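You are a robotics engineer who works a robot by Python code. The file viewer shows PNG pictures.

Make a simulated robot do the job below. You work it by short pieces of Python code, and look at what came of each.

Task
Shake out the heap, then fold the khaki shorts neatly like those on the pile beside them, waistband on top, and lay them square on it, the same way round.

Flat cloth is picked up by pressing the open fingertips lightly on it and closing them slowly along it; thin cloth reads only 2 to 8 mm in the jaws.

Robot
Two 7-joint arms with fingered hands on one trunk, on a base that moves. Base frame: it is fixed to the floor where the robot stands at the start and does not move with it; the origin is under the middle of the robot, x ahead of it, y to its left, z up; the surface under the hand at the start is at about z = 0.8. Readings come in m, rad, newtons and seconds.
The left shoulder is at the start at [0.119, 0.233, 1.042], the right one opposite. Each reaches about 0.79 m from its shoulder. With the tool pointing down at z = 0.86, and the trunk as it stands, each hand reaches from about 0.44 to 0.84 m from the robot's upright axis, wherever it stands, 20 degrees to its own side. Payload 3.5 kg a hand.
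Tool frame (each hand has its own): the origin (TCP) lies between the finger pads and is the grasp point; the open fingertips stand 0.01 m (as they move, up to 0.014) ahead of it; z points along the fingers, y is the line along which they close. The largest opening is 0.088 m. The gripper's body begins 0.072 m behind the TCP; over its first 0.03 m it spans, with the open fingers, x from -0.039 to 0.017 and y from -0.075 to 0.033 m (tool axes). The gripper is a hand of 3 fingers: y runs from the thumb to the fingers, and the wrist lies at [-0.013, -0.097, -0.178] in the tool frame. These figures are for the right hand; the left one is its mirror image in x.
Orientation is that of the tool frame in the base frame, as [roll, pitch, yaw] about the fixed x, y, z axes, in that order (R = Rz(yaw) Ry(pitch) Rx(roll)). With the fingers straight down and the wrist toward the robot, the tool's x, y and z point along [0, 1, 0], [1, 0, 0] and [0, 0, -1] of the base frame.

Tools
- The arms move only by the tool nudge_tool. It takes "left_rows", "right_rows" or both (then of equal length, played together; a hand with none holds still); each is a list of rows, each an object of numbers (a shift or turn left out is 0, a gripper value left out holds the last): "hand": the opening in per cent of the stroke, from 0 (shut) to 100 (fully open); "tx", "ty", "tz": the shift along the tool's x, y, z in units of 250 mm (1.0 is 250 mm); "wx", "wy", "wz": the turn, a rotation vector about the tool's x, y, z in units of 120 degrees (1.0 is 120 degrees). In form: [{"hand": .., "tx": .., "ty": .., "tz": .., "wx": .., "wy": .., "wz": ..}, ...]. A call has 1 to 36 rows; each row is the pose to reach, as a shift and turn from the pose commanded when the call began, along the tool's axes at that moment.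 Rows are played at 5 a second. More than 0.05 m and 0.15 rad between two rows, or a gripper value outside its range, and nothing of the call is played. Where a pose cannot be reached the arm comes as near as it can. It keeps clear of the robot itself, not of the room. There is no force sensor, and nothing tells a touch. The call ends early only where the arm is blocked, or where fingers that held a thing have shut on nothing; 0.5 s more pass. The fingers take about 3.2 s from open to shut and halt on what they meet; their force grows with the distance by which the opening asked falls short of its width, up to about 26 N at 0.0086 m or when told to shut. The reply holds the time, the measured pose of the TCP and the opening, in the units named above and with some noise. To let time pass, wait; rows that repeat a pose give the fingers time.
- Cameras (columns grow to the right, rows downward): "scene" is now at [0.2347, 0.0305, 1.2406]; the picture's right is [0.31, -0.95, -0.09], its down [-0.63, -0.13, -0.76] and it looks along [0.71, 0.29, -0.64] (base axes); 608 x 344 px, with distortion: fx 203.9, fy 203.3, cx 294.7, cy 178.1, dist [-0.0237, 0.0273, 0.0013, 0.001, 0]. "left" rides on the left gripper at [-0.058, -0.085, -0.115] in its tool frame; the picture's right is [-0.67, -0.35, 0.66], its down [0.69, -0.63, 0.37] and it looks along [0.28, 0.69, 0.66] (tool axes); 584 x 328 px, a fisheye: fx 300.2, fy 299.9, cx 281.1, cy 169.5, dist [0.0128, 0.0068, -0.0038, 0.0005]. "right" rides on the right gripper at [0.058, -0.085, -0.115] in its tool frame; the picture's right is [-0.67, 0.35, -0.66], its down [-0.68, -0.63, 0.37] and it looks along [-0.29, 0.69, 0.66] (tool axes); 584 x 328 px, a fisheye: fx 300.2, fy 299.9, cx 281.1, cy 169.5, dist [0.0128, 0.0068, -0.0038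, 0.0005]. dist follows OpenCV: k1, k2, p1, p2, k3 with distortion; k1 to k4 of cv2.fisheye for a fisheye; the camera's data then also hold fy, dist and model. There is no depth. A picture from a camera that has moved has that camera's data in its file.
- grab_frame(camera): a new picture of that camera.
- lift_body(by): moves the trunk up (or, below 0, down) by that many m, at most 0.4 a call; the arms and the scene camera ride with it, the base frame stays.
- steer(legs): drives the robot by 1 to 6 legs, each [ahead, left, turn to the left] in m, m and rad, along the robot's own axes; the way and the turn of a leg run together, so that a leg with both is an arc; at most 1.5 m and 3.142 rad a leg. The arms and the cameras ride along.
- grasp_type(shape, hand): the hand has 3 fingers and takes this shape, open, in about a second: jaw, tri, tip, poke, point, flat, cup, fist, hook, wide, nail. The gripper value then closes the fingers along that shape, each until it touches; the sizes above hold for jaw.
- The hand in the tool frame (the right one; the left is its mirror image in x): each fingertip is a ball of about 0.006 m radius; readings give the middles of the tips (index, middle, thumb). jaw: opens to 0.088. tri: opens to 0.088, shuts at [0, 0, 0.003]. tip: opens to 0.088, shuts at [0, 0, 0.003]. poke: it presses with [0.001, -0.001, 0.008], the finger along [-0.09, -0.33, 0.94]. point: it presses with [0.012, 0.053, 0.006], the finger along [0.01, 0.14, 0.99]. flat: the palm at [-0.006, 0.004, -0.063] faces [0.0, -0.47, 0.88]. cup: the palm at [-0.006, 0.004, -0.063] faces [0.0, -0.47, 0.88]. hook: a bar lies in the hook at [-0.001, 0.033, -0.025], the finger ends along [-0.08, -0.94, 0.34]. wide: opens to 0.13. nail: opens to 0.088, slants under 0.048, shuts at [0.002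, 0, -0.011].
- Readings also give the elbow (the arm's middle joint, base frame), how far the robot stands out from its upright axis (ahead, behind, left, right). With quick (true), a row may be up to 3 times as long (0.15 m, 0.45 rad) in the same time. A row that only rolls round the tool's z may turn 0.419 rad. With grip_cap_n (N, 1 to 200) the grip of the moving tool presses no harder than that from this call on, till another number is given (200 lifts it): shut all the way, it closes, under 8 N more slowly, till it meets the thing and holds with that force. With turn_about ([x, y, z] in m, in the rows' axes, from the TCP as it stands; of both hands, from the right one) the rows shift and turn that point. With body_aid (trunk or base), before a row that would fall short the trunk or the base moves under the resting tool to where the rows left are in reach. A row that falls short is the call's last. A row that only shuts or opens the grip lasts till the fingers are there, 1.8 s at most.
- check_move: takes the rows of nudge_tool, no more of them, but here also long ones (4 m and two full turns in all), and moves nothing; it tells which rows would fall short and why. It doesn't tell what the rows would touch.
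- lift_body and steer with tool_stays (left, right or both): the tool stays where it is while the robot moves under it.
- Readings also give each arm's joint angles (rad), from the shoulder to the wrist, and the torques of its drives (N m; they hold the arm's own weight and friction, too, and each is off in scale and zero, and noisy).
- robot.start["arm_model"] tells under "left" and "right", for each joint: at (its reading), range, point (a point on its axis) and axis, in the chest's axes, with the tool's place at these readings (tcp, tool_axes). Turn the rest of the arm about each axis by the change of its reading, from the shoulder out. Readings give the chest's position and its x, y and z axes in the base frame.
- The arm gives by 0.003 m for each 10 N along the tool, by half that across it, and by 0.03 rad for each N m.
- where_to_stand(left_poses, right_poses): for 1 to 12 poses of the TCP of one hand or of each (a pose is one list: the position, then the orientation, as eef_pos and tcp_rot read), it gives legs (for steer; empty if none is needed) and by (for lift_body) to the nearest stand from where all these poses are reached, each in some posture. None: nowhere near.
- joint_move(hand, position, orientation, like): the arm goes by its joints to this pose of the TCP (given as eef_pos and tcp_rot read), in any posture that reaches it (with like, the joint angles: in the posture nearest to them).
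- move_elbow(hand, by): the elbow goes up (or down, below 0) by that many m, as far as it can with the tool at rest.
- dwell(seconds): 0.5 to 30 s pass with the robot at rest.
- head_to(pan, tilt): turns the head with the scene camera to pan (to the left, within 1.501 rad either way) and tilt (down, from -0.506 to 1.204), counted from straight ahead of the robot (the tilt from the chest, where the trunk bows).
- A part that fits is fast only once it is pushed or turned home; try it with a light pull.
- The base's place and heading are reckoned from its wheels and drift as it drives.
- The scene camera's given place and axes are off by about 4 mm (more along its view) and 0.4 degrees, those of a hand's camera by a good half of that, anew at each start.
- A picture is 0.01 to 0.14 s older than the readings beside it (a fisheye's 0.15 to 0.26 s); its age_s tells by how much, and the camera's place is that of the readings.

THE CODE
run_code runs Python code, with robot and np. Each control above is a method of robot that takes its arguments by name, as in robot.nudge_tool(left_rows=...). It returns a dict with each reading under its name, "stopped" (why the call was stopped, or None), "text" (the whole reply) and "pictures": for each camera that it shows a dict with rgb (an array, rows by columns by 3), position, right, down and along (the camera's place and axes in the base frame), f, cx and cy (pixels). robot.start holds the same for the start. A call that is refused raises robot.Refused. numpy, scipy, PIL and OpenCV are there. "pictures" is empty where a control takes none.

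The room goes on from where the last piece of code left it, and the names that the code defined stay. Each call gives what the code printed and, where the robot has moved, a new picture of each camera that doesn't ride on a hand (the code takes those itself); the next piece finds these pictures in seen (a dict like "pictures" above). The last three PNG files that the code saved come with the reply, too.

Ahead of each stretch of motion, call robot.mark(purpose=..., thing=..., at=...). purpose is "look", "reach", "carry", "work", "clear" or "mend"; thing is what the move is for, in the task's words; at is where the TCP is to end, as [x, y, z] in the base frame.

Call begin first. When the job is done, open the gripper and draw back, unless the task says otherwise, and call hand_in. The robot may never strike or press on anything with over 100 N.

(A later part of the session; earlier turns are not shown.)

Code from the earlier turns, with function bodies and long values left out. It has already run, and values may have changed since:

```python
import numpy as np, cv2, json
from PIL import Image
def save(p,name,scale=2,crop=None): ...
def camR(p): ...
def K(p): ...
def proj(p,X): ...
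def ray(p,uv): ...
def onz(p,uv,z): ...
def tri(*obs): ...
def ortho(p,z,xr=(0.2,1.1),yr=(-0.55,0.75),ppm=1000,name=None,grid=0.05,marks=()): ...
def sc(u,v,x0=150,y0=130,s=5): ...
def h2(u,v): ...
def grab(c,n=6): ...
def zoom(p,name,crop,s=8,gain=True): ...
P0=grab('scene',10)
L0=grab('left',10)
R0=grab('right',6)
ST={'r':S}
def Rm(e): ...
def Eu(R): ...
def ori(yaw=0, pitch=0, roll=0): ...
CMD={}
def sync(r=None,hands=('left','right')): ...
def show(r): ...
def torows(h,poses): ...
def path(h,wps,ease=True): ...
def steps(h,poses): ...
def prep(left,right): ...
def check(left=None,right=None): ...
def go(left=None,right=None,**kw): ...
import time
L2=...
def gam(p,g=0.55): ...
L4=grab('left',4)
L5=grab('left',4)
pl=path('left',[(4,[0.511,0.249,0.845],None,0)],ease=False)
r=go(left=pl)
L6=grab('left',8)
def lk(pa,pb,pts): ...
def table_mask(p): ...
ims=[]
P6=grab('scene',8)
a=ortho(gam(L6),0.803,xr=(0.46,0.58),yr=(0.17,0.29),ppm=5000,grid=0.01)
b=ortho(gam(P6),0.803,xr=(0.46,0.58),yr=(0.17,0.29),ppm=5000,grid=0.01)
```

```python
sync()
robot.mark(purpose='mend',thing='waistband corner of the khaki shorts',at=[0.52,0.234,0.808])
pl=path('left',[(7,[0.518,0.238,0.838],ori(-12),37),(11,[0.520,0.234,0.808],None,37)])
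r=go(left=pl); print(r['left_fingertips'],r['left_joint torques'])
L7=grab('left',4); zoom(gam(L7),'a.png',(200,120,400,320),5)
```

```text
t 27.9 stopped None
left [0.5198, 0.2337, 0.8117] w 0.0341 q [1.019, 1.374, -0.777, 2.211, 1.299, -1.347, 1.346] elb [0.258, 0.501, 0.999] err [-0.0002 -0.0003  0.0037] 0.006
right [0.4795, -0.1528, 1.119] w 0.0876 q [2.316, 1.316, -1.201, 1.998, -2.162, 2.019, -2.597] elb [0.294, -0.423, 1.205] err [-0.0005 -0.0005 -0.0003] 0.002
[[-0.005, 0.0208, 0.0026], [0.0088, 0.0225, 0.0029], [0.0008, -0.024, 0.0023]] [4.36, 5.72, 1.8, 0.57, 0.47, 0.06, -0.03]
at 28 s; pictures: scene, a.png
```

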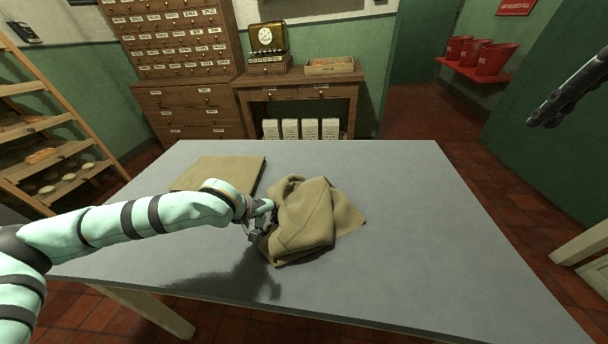

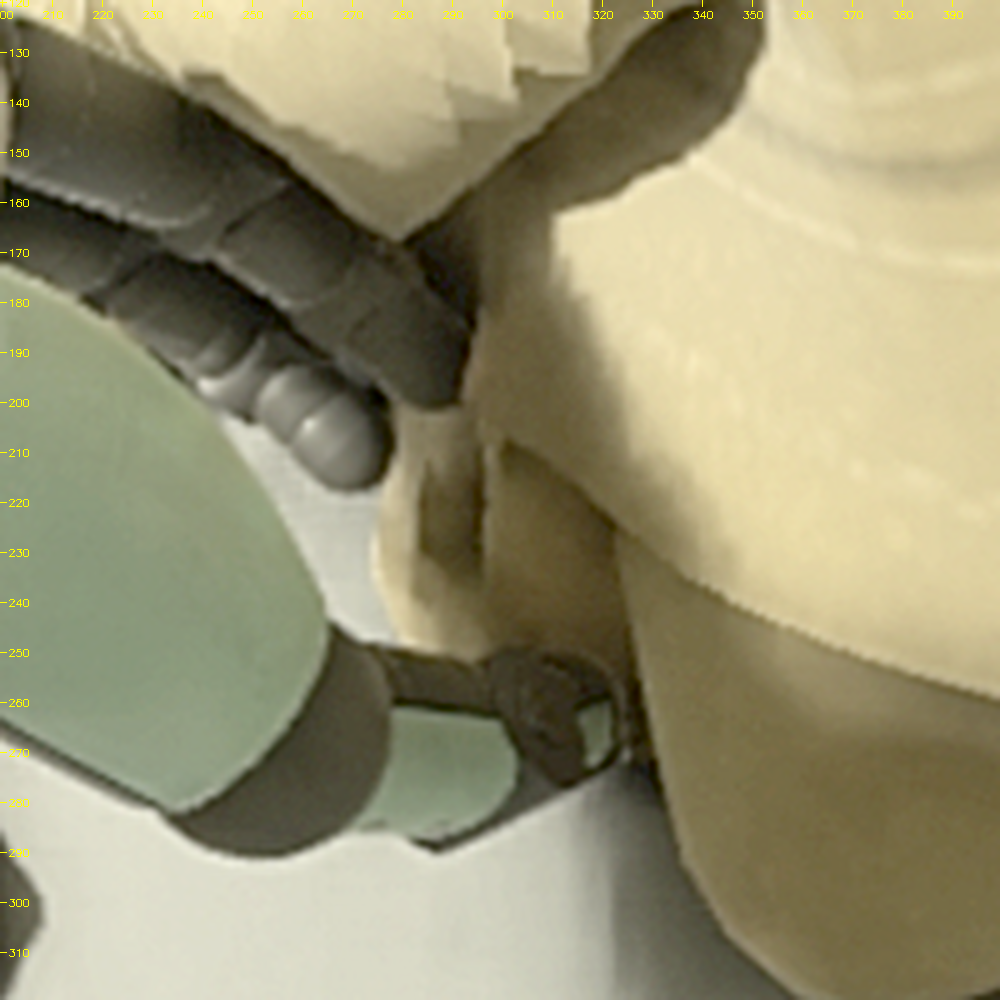

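```python
c=CMD['left']
pl=path('left',[(10,c[0]+[0,-0.002,-0.001],None,0),(11,None,None,0)],ease=False)
r=go(left=pl); print(r['left_fingertips'],r['left_joint torques'])
L8=grab('left',4); zoom(gam(L8),'a.png',(200,120,400,320),5)
```

```text
t 30.8 stopped None
left [0.5205, 0.231, 0.8109] w 0.0057 q [1.019, 1.367, -0.778, 2.213, 1.29, -1.351, 1.353] elb [0.26, 0.5, 0.997] err [ 0.0005 -0.001   0.0039] 0.009
right [0.4795, -0.1534, 1.1193] w 0.0876 q [2.32, 1.316, -1.201, 2.0, -2.161, 2.021, -2.597] elb [0.294, -0.423, 1.206] err [-0.0005 -0.0011  0.    ] 0.002
[[-0.0041, 0.0081, 0.0027], [0.0085, 0.0008, -0.0008], [-0.0007, -0.0032, -0.0005]] [4.31, 5.94, 1.86, 0.74, 0.83, 0.0, -0.12]
at 31 s; pictures: scene, a.png
```

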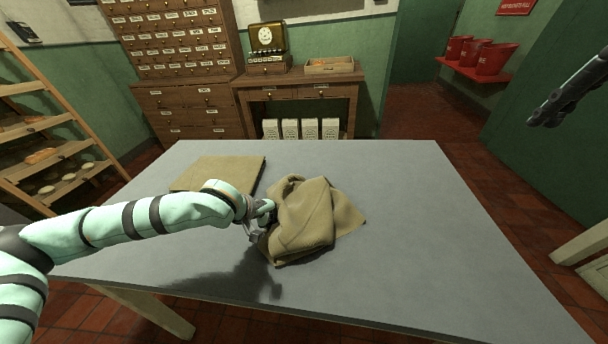

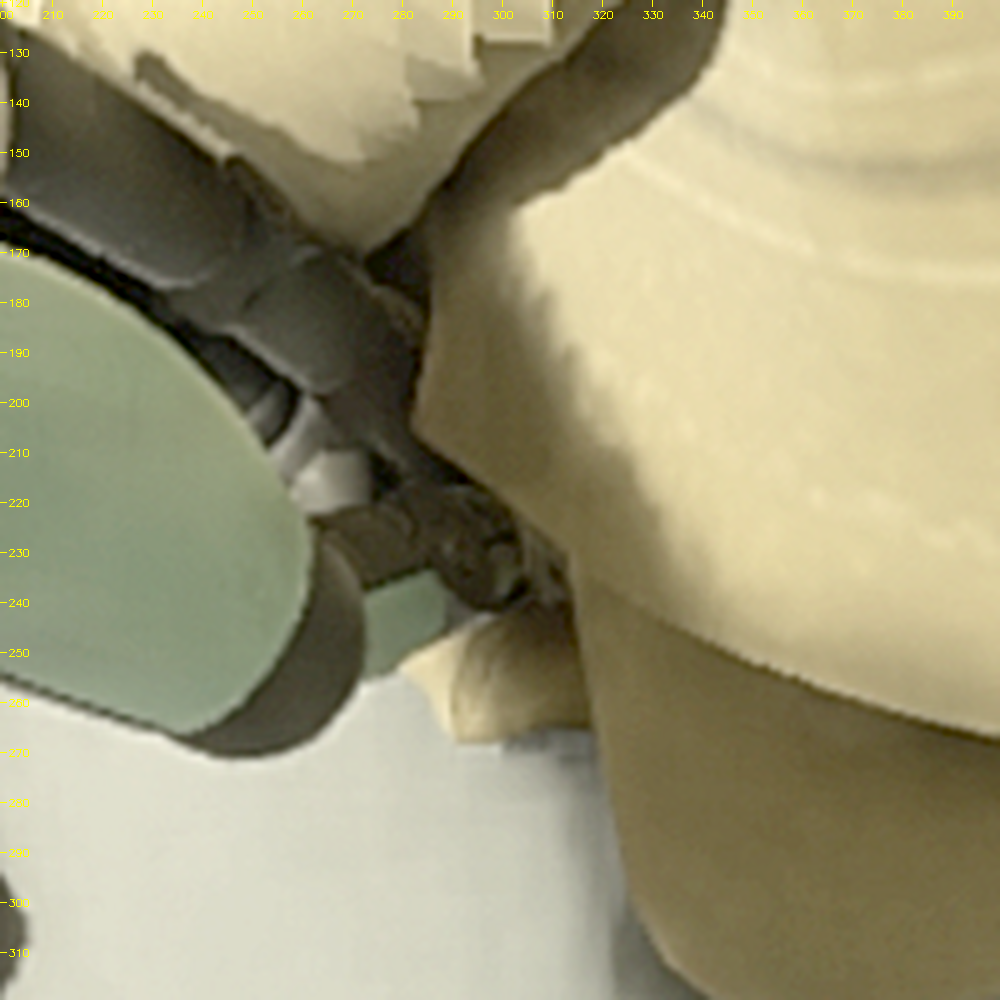

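```python
robot.mark(purpose='work',thing='khaki shorts: lift the waistband corner',at=[0.515,0.245,0.86])
pl=path('left',[(5,[0.516,0.243,0.86],None,0)],ease=False)
r=go(left=pl); print(r['left_fingertips'],r['left_joint torques'])
L9=grab('left',4); zoom(gam(L9),'a.png',(200,120,420,328),5)
zoom(gam(grab('scene',4)),'c.png',(220,180,310,270),9)
```

```text
t 32.4 stopped None
left [0.5154, 0.2421, 0.8595] w 0.0003 q [1.1, 1.471, -0.724, 2.244, 1.477, -1.386, 1.326] elb [0.25, 0.507, 1.032] err [-0.0006 -0.0009 -0.0005] 0.005
right [0.4801, -0.1526, 1.1193] w 0.0876 q [2.321, 1.318, -1.199, 2.0, -2.161, 2.023, -2.597] elb [0.294, -0.423, 1.206] err [ 0.0001 -0.0003  0.    ] 0.002
[[-0.0042, 0.0092, 0.0044], [0.0087, -0.0018, -0.0007], [-0.0015, -0.0007, 0.0005]] [8.75, 6.49, 5.51, -0.54, -0.27, 0.05, -0.09]
at 33 s; pictures: scene, a.png, c.png
```

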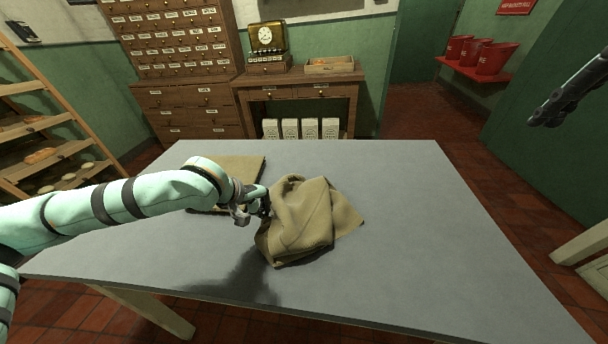

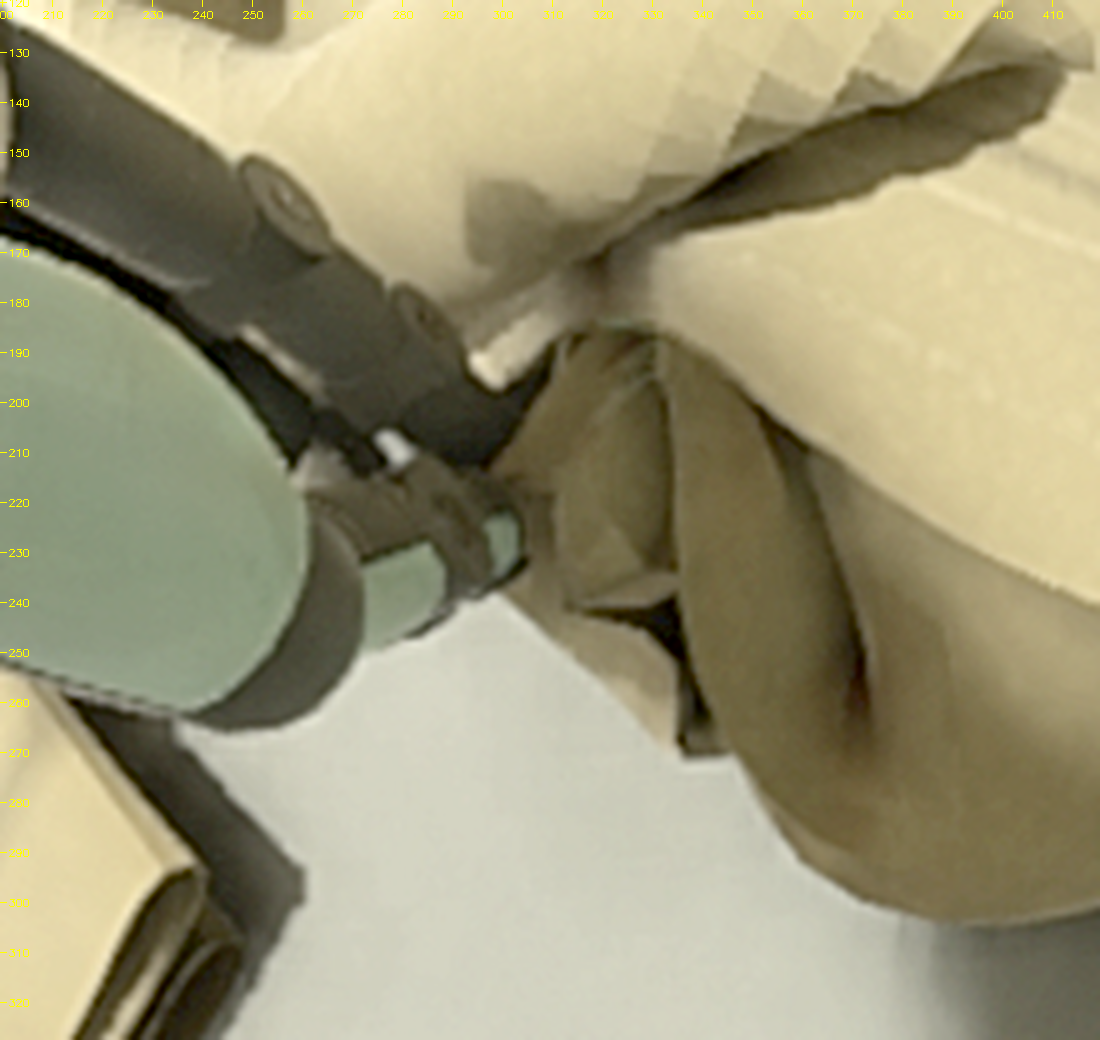

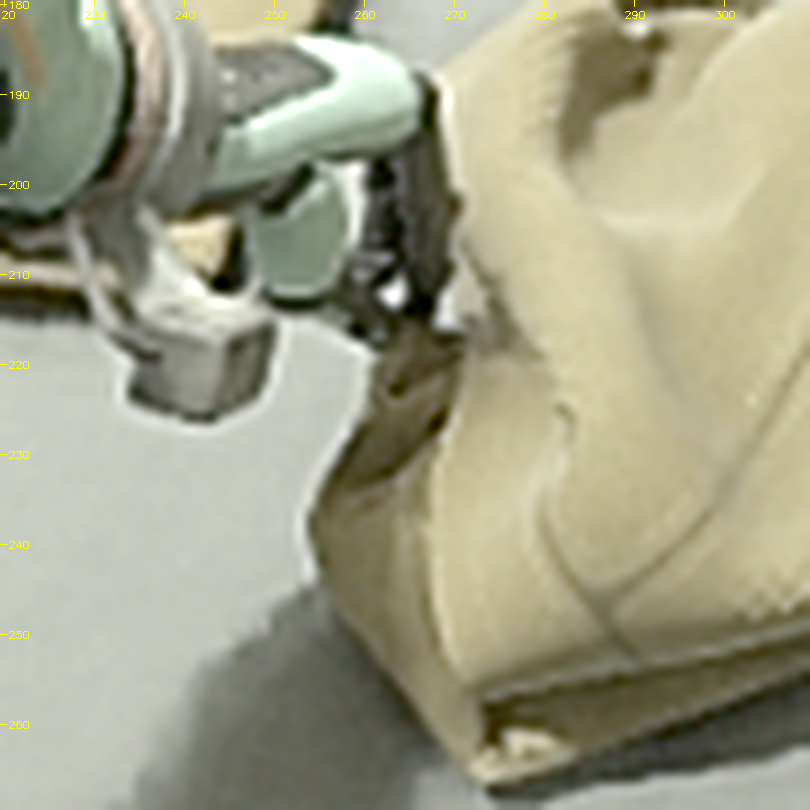

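```python
robot.mark(purpose='work',thing='khaki shorts: lift to shake out',at=[0.57,0.2,1.15])
pl=path('left',[(6,[0.53,0.24,0.98],ori(-15,5),0),(13,[0.57,0.20,1.15],ori(-20,25),0)])
r=check(left=pl)
if 'every row' in r['text']:
    r=go(left=pl); print(r['left_fingertips'],r['left_joint torques'])
    La=grab('left',3); save(La,'a.png',2); Pa=grab('scene',4); zoom(Pa,'b.png',(150,20,420,300),4); Ra=grab('right',3); save(Ra,'c.png',2)
```

```text
{'left': (np.float64(0.0304), 0.056)}
every row is in reach
left fingertips at the last pose, as now bent (base frame): [[0.577, 0.192, 1.15], [0.57, 0.21, 1.15], [0.568, 0.2, 1.149]]
t 35.9 stopped None
left [0.5697, 0.2001, 1.1504] w 0.0 q [1.669, 1.379, -0.543, 1.944, 1.787, -1.559, 1.131] elb [0.298, 0.469, 1.107] err [-0.0003  0.0001  0.0004] 0.004
right [0.4802, -0.1525, 1.1191] w 0.0876 q [2.321, 1.318, -1.199, 2.002, -2.161, 2.023, -2.597] elb [0.294, -0.423, 1.206] err [ 0.0002 -0.0002 -0.0002] 0.002
[[-0.0042, 0.0092, 0.0044], [0.0087, -0.0018, -0.0007], [-0.0015, -0.0007, 0.0005]] [10.7, 4.57, 5.35, -2.24, -0.5, 0.3, 0.0]
at 39 s; pictures: scene, a.png, b.png, c.png
```

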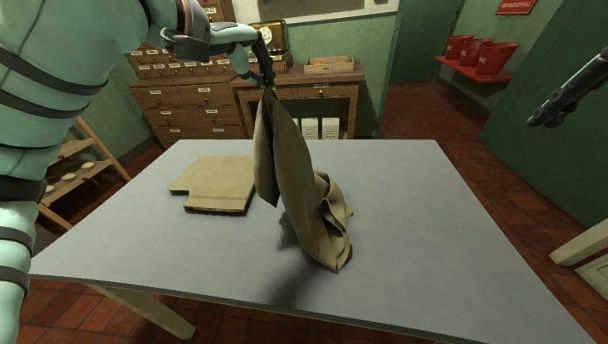

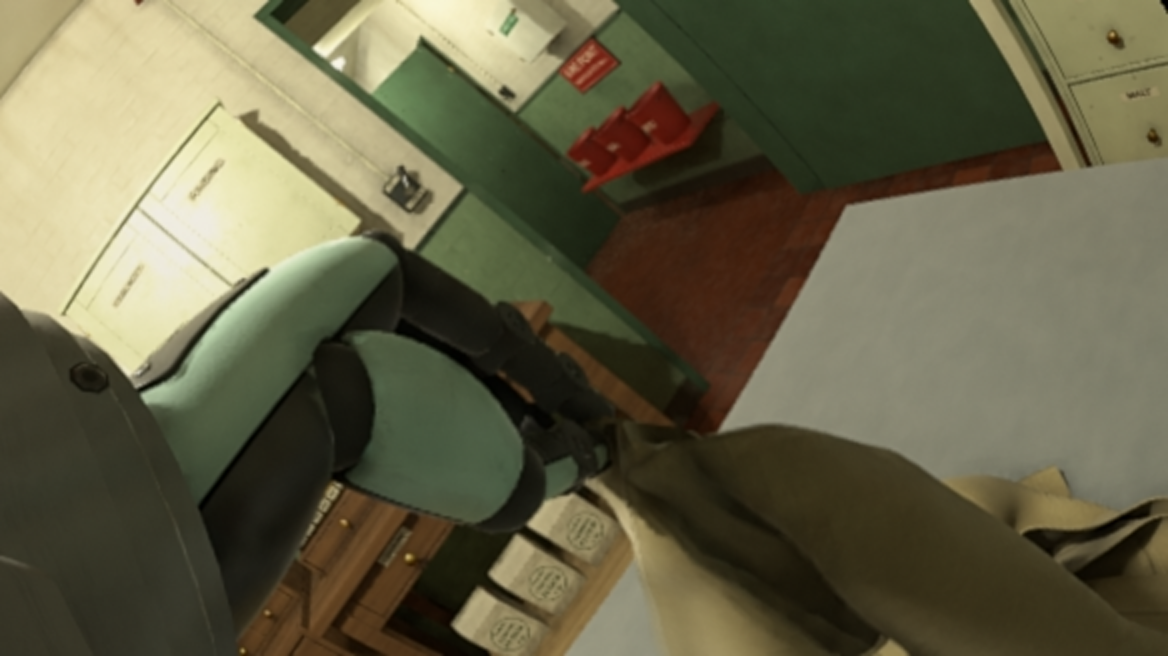

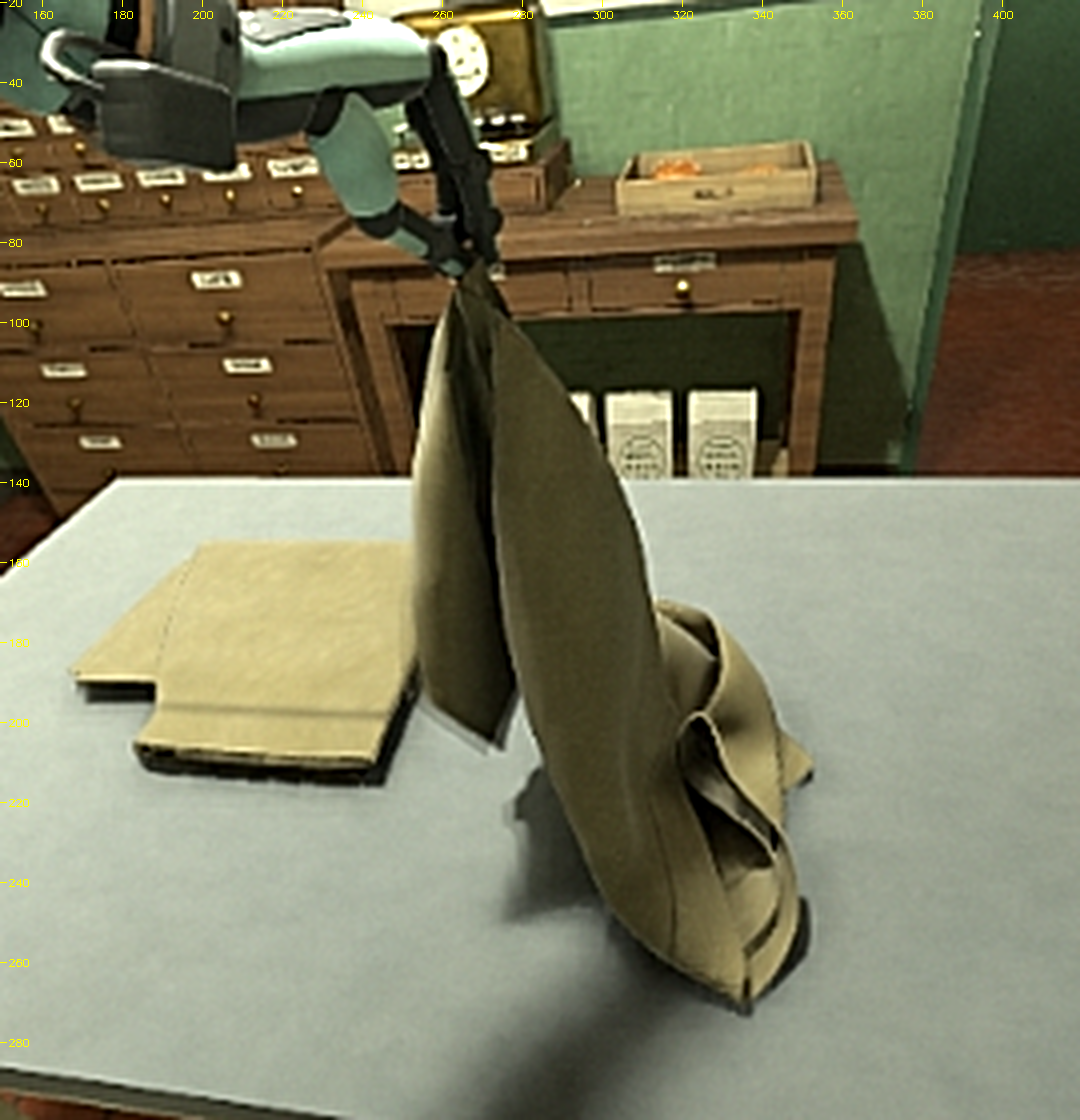

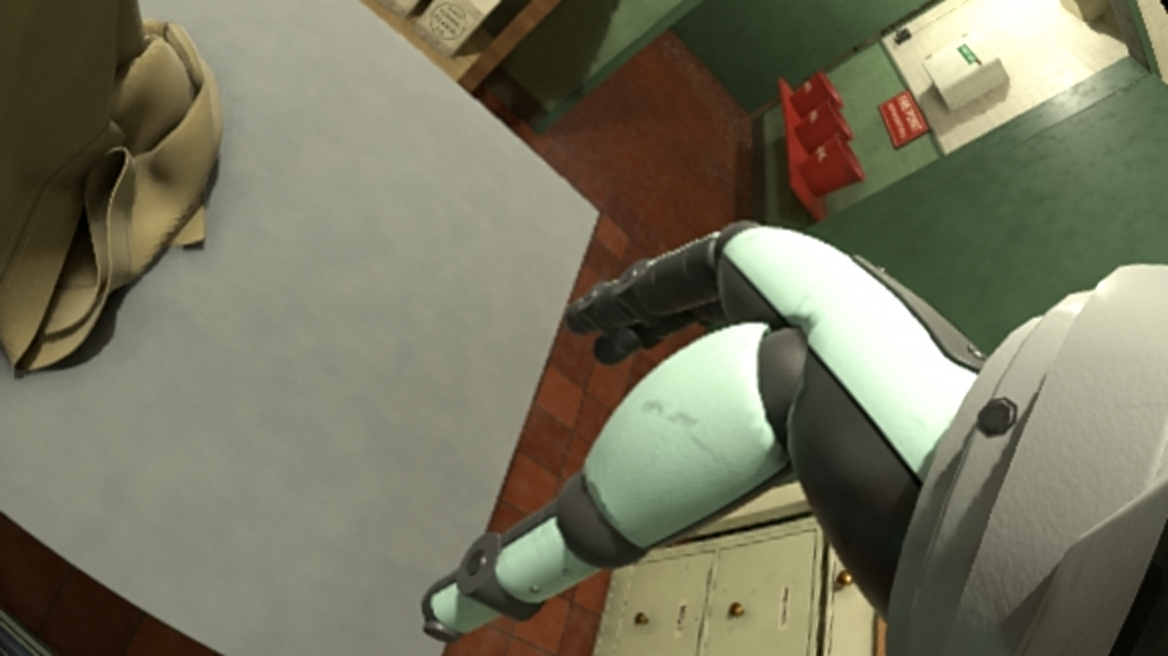

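```python
Pa=grab('scene',10); Ra=grab('right',10); La=grab('left',6)
zoom(gam(Pa,0.7),'a.png',(280,160,370,280),9)
zoom(gam(Ra,0.7),'b.png',(0,0,130,200),6)
print(tri((Pa,[336,270.5]),(Ra,h2(17,372))), tri((Pa,[324.5,197.5]),(Ra,h2(120,148))))
```

```text
(array([0.452 , 0.05  , 0.7966]), [1.1, 1.6]) (array([0.5915, 0.1034, 0.872 ]), [0.6, 1.2])
at 39 s; pictures: a.png, b.png
```

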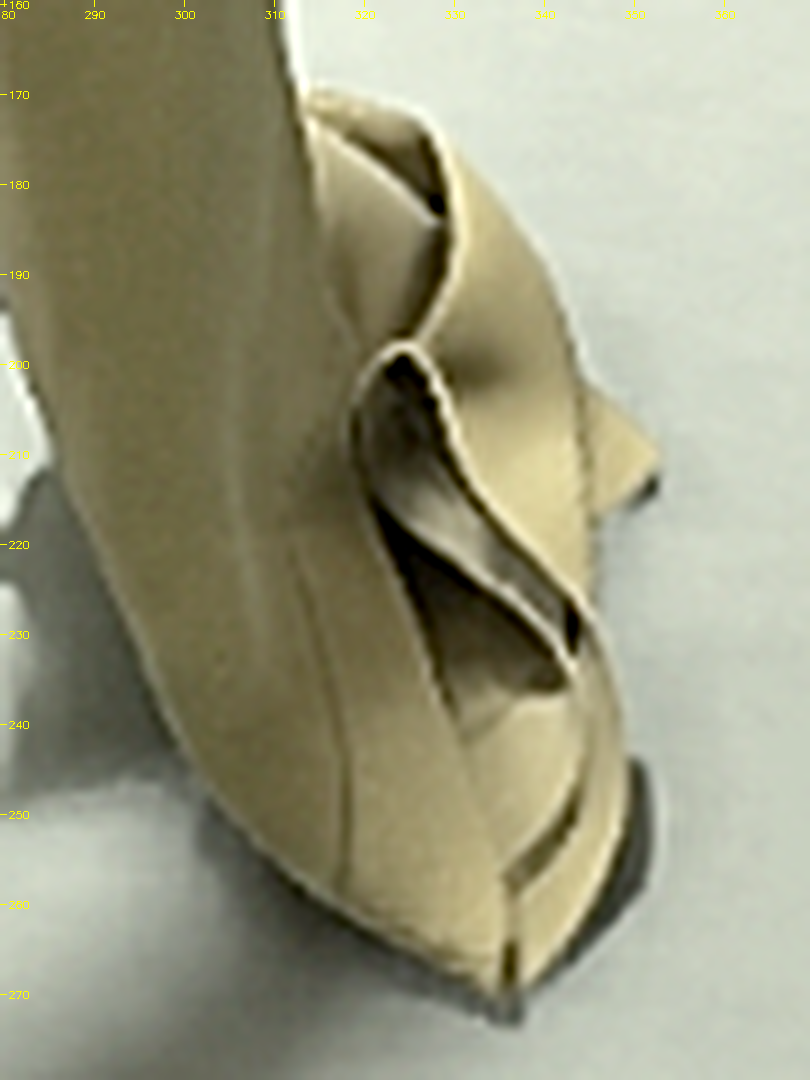

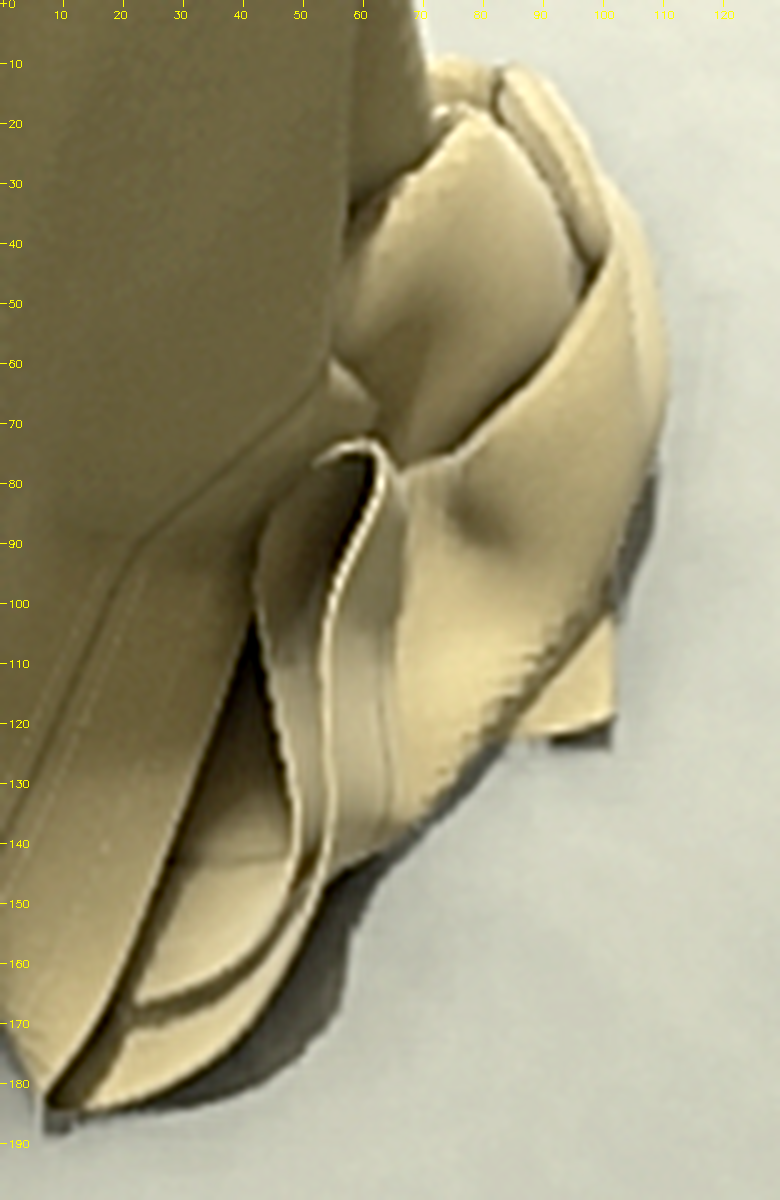

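```python
for p,o in [([0.58,0.15,1.45],ori(-25,60)),([0.58,0.15,1.52],ori(-25,70)),([0.58,0.15,1.45],ori(-25,45))]:
    pl=path('left',[(14,p,o,0)]); r=check(left=pl)
print(ST['r']['chest position'],ST['r']['chest axes'],ST['r']['trunk travel left (down, up)'])
```

```text
{'left': (np.float64(0.0234), 0.047)}
every row is in reach
left fingertips at the last pose, as now bent (base frame): [[0.584, 0.143, 1.456], [0.581, 0.16, 1.449], [0.578, 0.15, 1.449]]
{'left': (np.float64(0.0287), 0.061)}
every row is in reach
left fingertips at the last pose, as now bent (base frame): [[0.582, 0.144, 1.527], [0.581, 0.16, 1.518], [0.578, 0.151, 1.519]]
{'left': (np.float64(0.0234), 0.028)}
every row is in reach
left fingertips at the last pose, as now bent (base frame): [[0.585, 0.143, 1.453], [0.58, 0.16, 1.449], [0.577, 0.15, 1.449]]
[0.0604, 0.0004, 1.0362] [[0.9574, -0.0001, -0.2887], [0.0, 1.0, -0.0004], [0.2887, 0.0003, 0.9574]] [-0.123, 0.331]
at 39 s; pictures: scene
```

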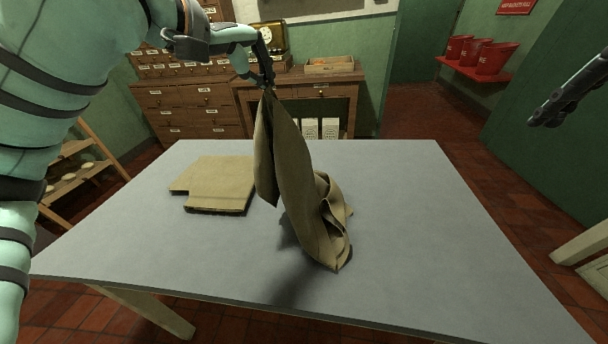

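```python
robot.mark(purpose='work',thing='khaki shorts: lift to shake out',at=[0.60,0.10,1.50])
pl=path('left',[(15,[0.60,0.10,1.50],ori(-25,55),0)])
r=go(left=pl); print(r['left_fingertips'])
time.sleep(1)
Pb=grab('scene',4); zoom(gam(Pb,0.7),'a.png',(220,0,420,290),4); Rb=grab('right',3); save(gam(Rb,0.7),'b.png',2); Lb=grab('left',3); save(gam(Lb,0.7),'c.png',2)
```

```text
t 42.7 stopped None
left [0.5998, 0.1004, 1.5011] w 0.0 q [2.496, 0.763, -0.531, 0.838, 1.424, -1.401, 0.623] elb [0.33, 0.276, 1.264] err [-0.0002  0.0004  0.0011] 0.005
right [0.4803, -0.1533, 1.1188] w 0.0876 q [2.321, 1.318, -1.199, 2.002, -2.161, 2.023, -2.597] elb [0.294, -0.423, 1.206] err [ 0.0003 -0.001  -0.0005] 0.002
[[-0.0054, 0.0095, 0.004], [0.0087, -0.0018, -0.0007], [-0.0008, -0.0001, -0.0004]]
at 49 s; pictures: scene, a.png, b.png, c.png
```

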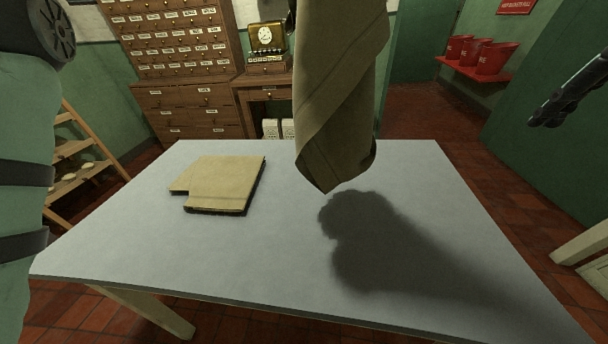

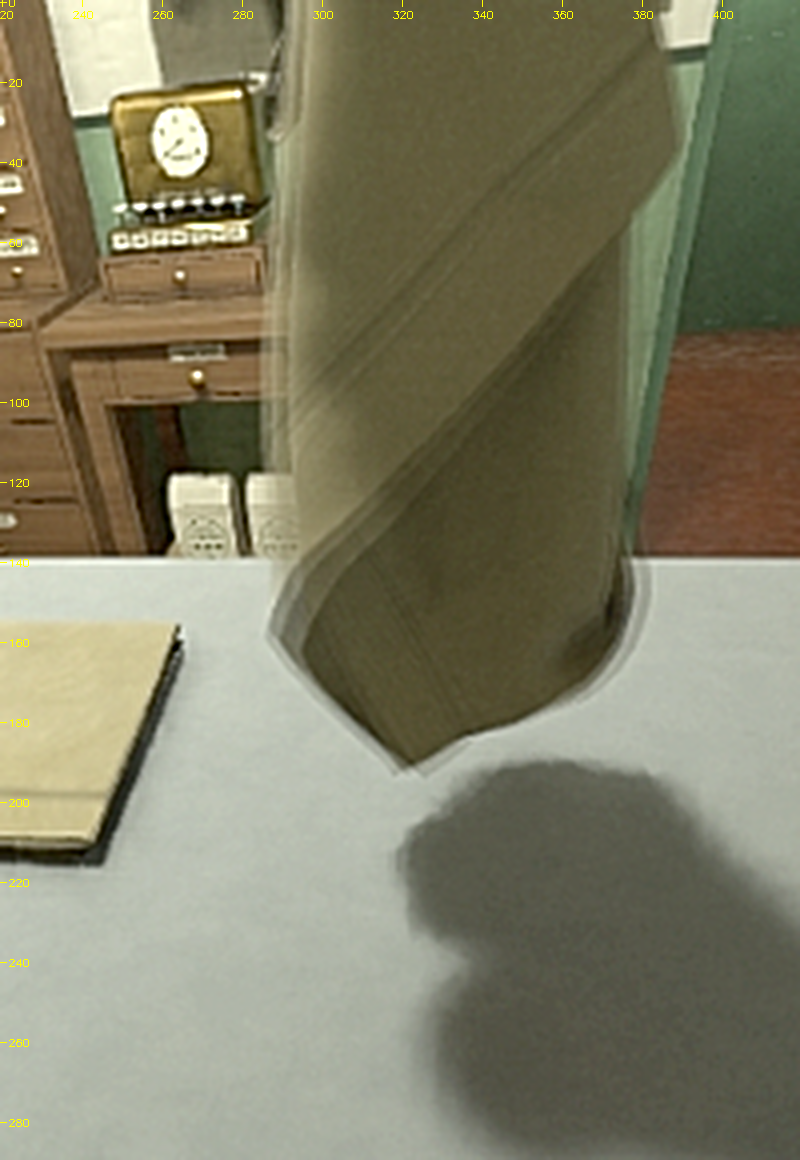

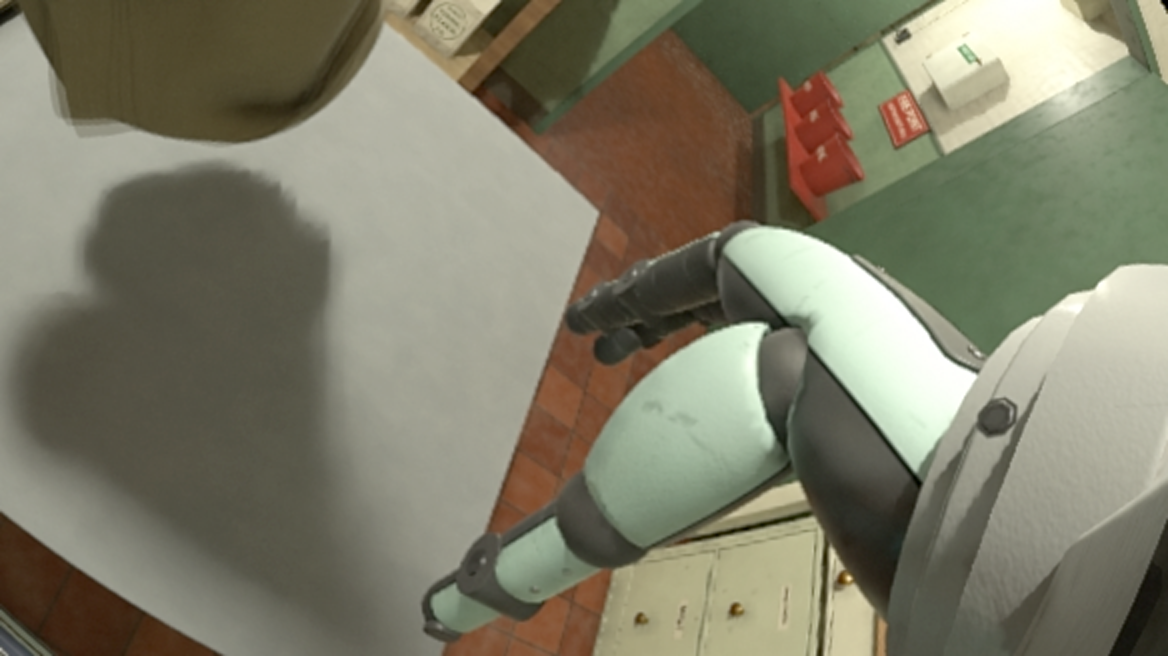

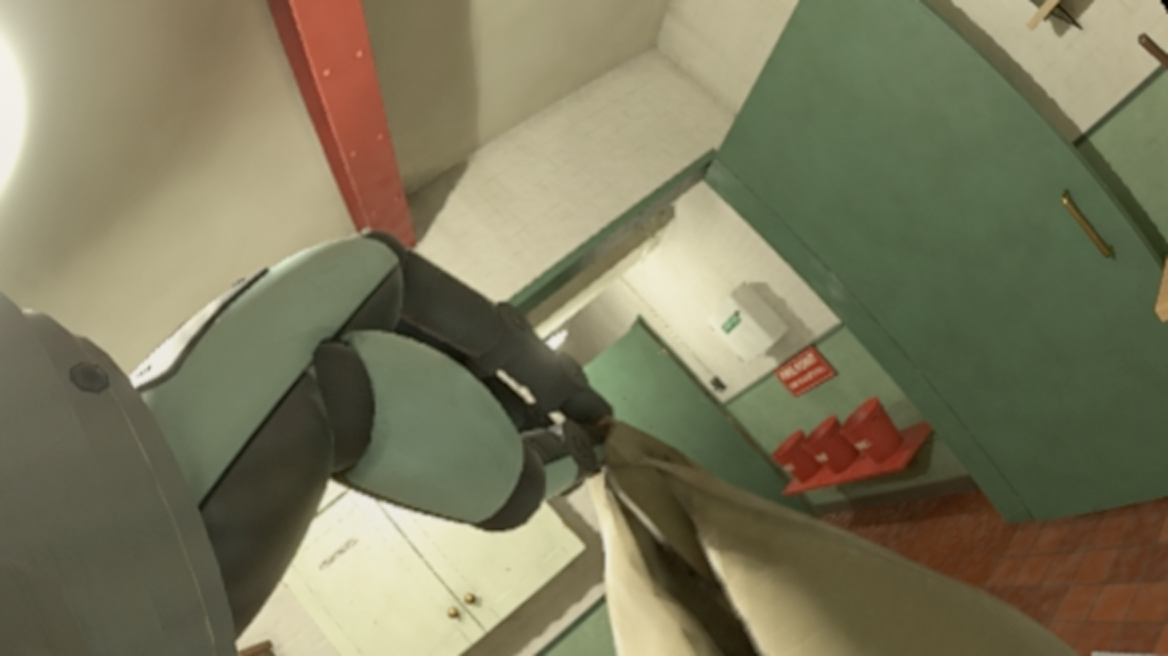

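```python
time.sleep(2)
fr=[robot.grab_frame(camera='scene')['pictures']['scene'] for i in range(4)]
Image.fromarray(np.hstack([zoom(gam(f,0.7),None,(270,0,410,210),3) for f in fr[::1][:3]])).save('c.png')
Pb=grab('scene',3); zoom(gam(Pb,0.7),'a.png',(260,0,420,210),5); Rb=grab('right',3); zoom(gam(Rb,0.7),'b.png',(0,0,220,110),5)
print(tri((Pb,[322,192]),(Rb,h2(72,128))))
```

```text
(array([0.5423, 0.0974, 0.937 ]), [0.0, 0.0])
at 49 s; pictures: c.png, a.png, b.png
```

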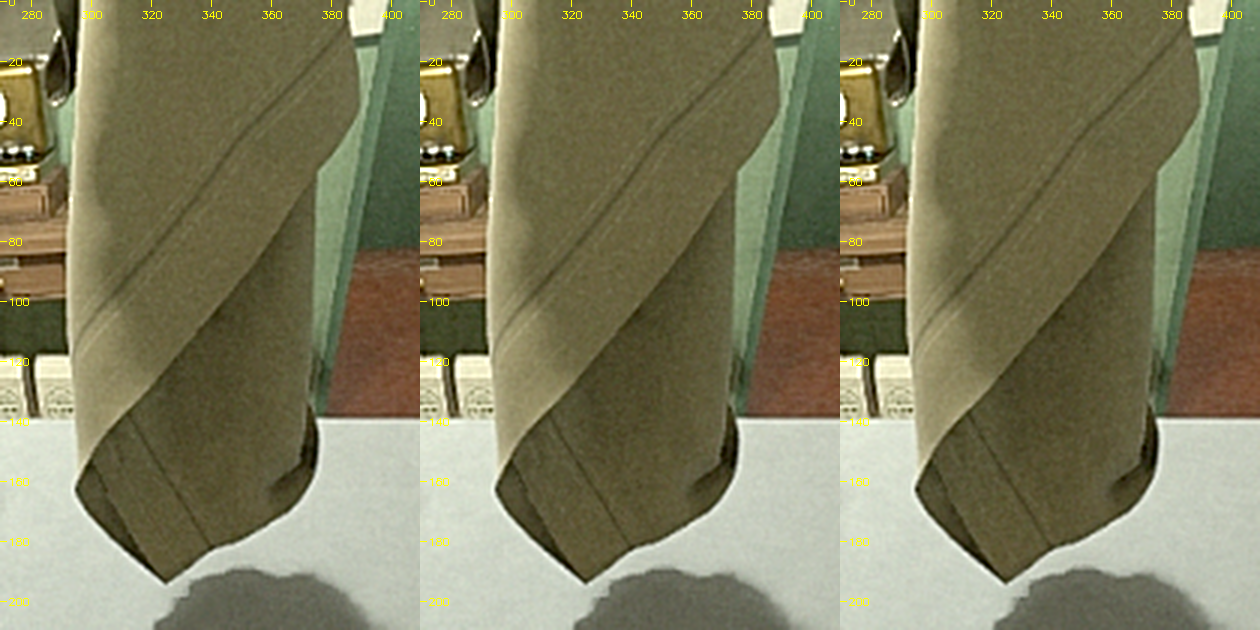

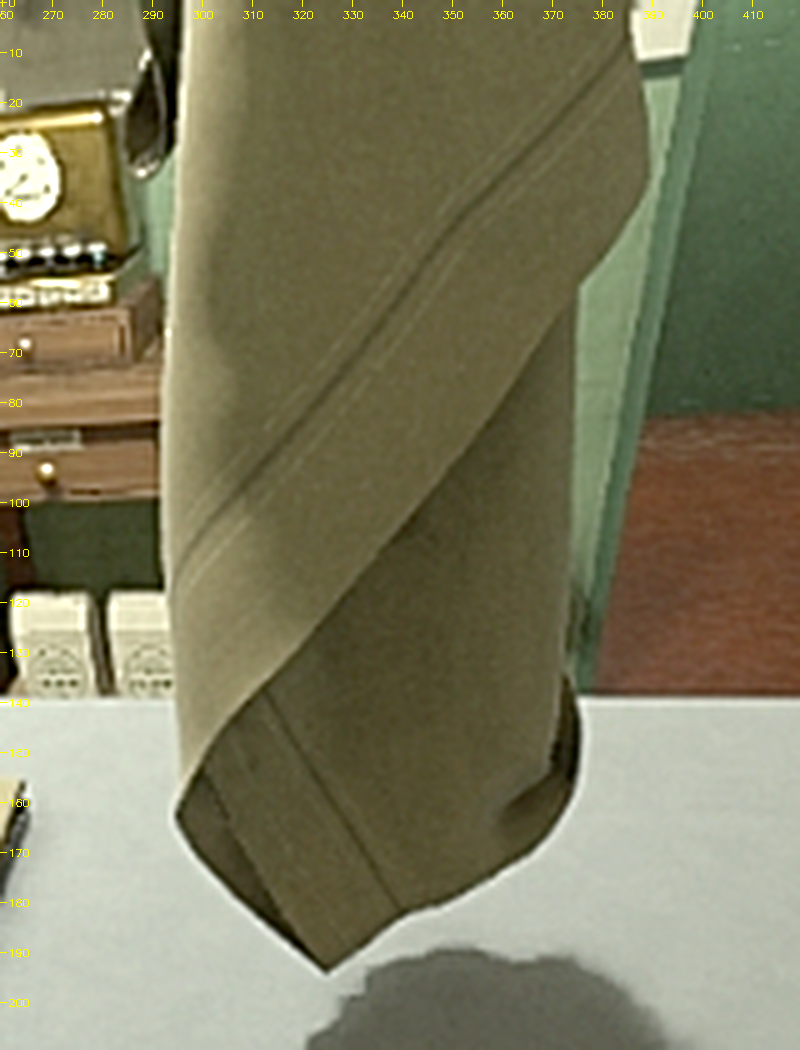

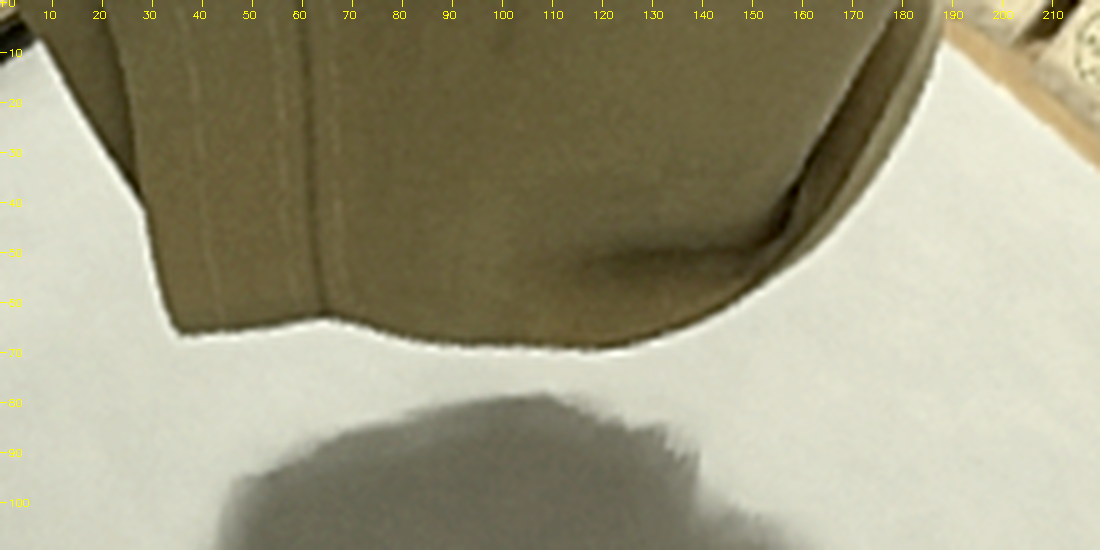

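```python
d=ray(Pb,[389,38])[0]
for t in (0.25,0.3,0.35,0.4): print(t,(Pb['position']+t*d).round(3))
pr=path('right',[(12,[0.49,-0.15,1.19],ori(-10,0,80),75)])
r=check(right=pr)
```

```text
0.25 [0.484 0.019 1.211]
0.3 [0.533 0.016 1.206]
0.35 [0.583 0.014 1.2  ]
0.4 [0.633 0.012 1.194]
{'right': (np.float64(0.0065), 0.128)}
every row is in reach
right fingertips at the last pose, as now bent (base frame): [[0.538, -0.156, 1.196], [0.538, -0.158, 1.182], [0.44, -0.141, 1.191]]
at 49 s; pictures: scene
```

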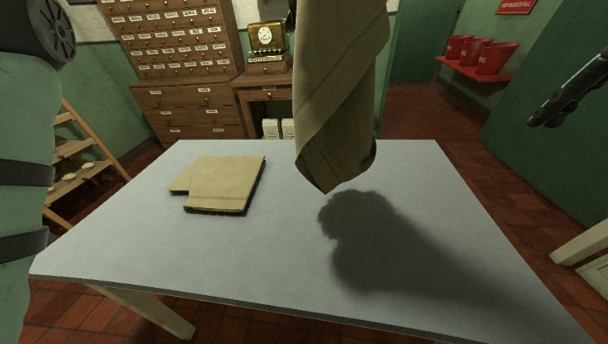

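```python
robot.mark(purpose='reach',thing='waistband corner of the khaki shorts',at=[0.55,0.04,1.21])
pr=path('right',[(12,[0.52,-0.085,1.195],ori(-10,0,80),70)])
r=go(right=pr)
Pc=grab('scene',4); Rc=grab('right',4); save(gam(Rc,0.7),'a.png',2); zoom(gam(Pc,0.7),'b.png',(280,0,520,210),4)
```

```text
t 52.9 stopped None
left [0.5997, 0.1002, 1.5009] w 0.0 q [2.494, 0.764, -0.531, 0.841, 1.422, -1.401, 0.627] elb [0.33, 0.277, 1.263] err [-0.0003  0.0002  0.0009] 0.005
right [0.5192, -0.0857, 1.1958] w 0.0624 q [1.531, 1.401, -0.52, 2.176, -2.14, 0.892, -1.189] elb [0.289, -0.48, 1.087] err [-0.0008 -0.0007  0.0008] 0.005
at 53 s; pictures: scene, a.png, b.png
```

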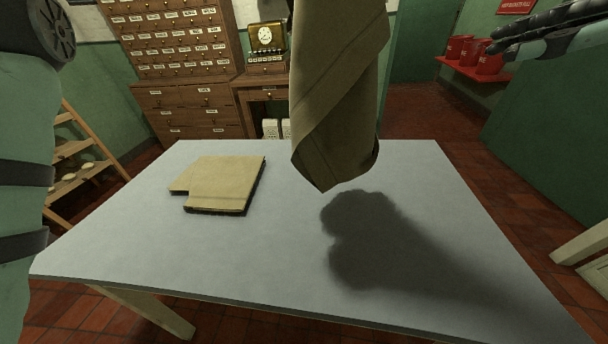

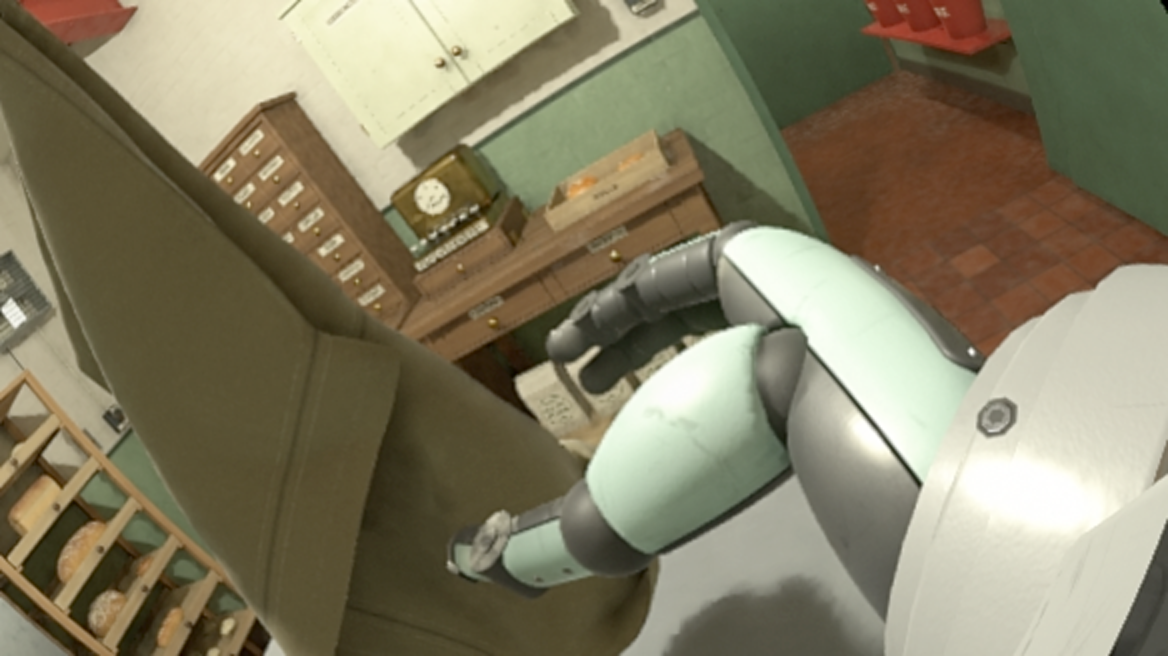

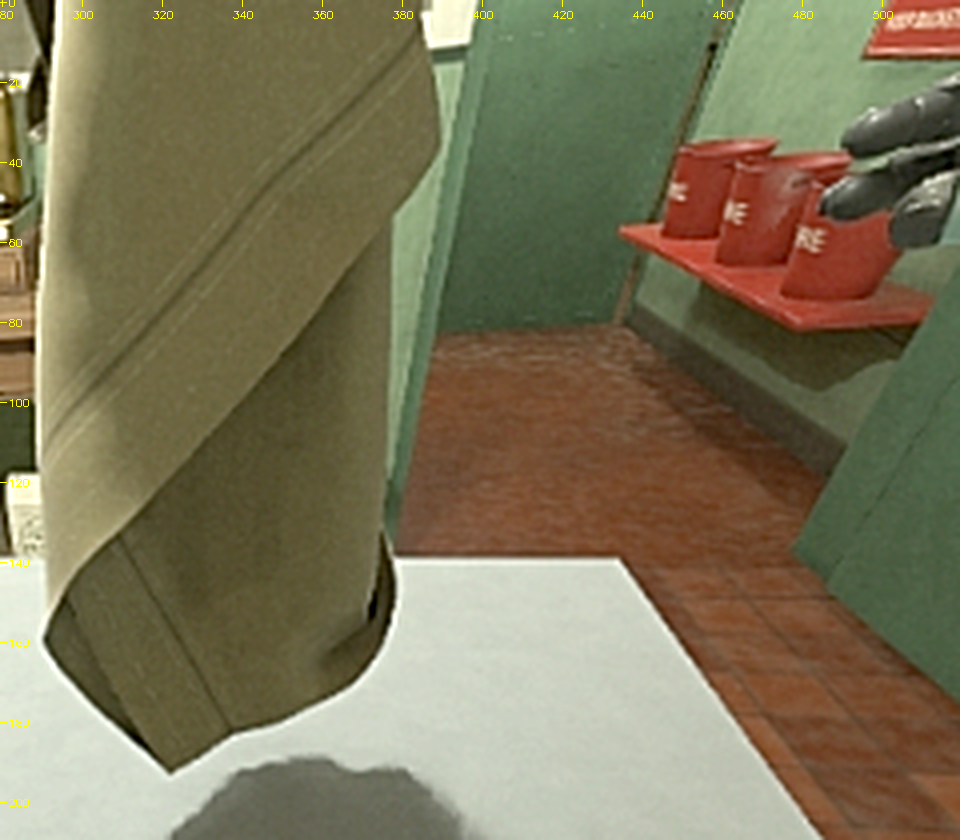

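```python
Pc=grab('scene',3); Rc=grab('right',3)
zoom(gam(Rc,0.6),'a.png',(110,130,260,290),6); zoom(gam(Pc,0.7),'b.png',(330,0,410,100),8)
print('corner',tri((Pc,[389,37]),(Rc,h2(398,358))))
print('seam end',tri((Pc,[385,9]),(Rc,h2(319,331))))
def epi(pa,uv,pb,curve):
    # intersect ray of pa with a polyline seen in pb
    d=ray(pa,uv)[0]; ts=np.arange(0.1,0.9,0.001); X=pa['position']+ts[:,None]*d; q=proj(pb,X)
    c=np.array(curve,float); cc=np.vstack([np.linspace(a,b,100) for a,b in zip(c,c[1:])])
    D=np.linalg.norm(q[:,None]-cc[None],axis=2).min(1); i=D.argmin(); return X[i].round(4),D[i].round(1)
edge=[h2(398,358),h2(375,470),h2(350,570),h2(335,655)]
seam=[h2(319,331),h2(297,440),h2(280,520),h2(265,620)]
for uv in ([378,53],[362,72],[345,93]): print('edge',epi(Pc,uv,Rc,edge))
for uv in ([370,24],[352,40],[330,66]): print('seam',epi(Pc,uv,Rc,seam))
```

```text
corner (array([0.6023, 0.014 , 1.2013]), [2.4, 3.1])
seam end (array([0.5874, 0.0251, 1.2334]), [3.9, 4.3])
edge (array([0.5711, 0.025 , 1.1851]), np.float64(0.2))
edge (array([0.5499, 0.0421, 1.1671]), np.float64(0.3))
edge (array([0.5235, 0.0601, 1.1477]), np.float64(0.1))
seam (array([0.5637, 0.0395, 1.2179]), np.float64(0.1))
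seam (array([0.5561, 0.059 , 1.2036]), np.float64(0.2))
seam (array([0.5289, 0.0818, 1.18  ]), np.float64(0.1))
at 53 s; pictures: a.png, b.png
```

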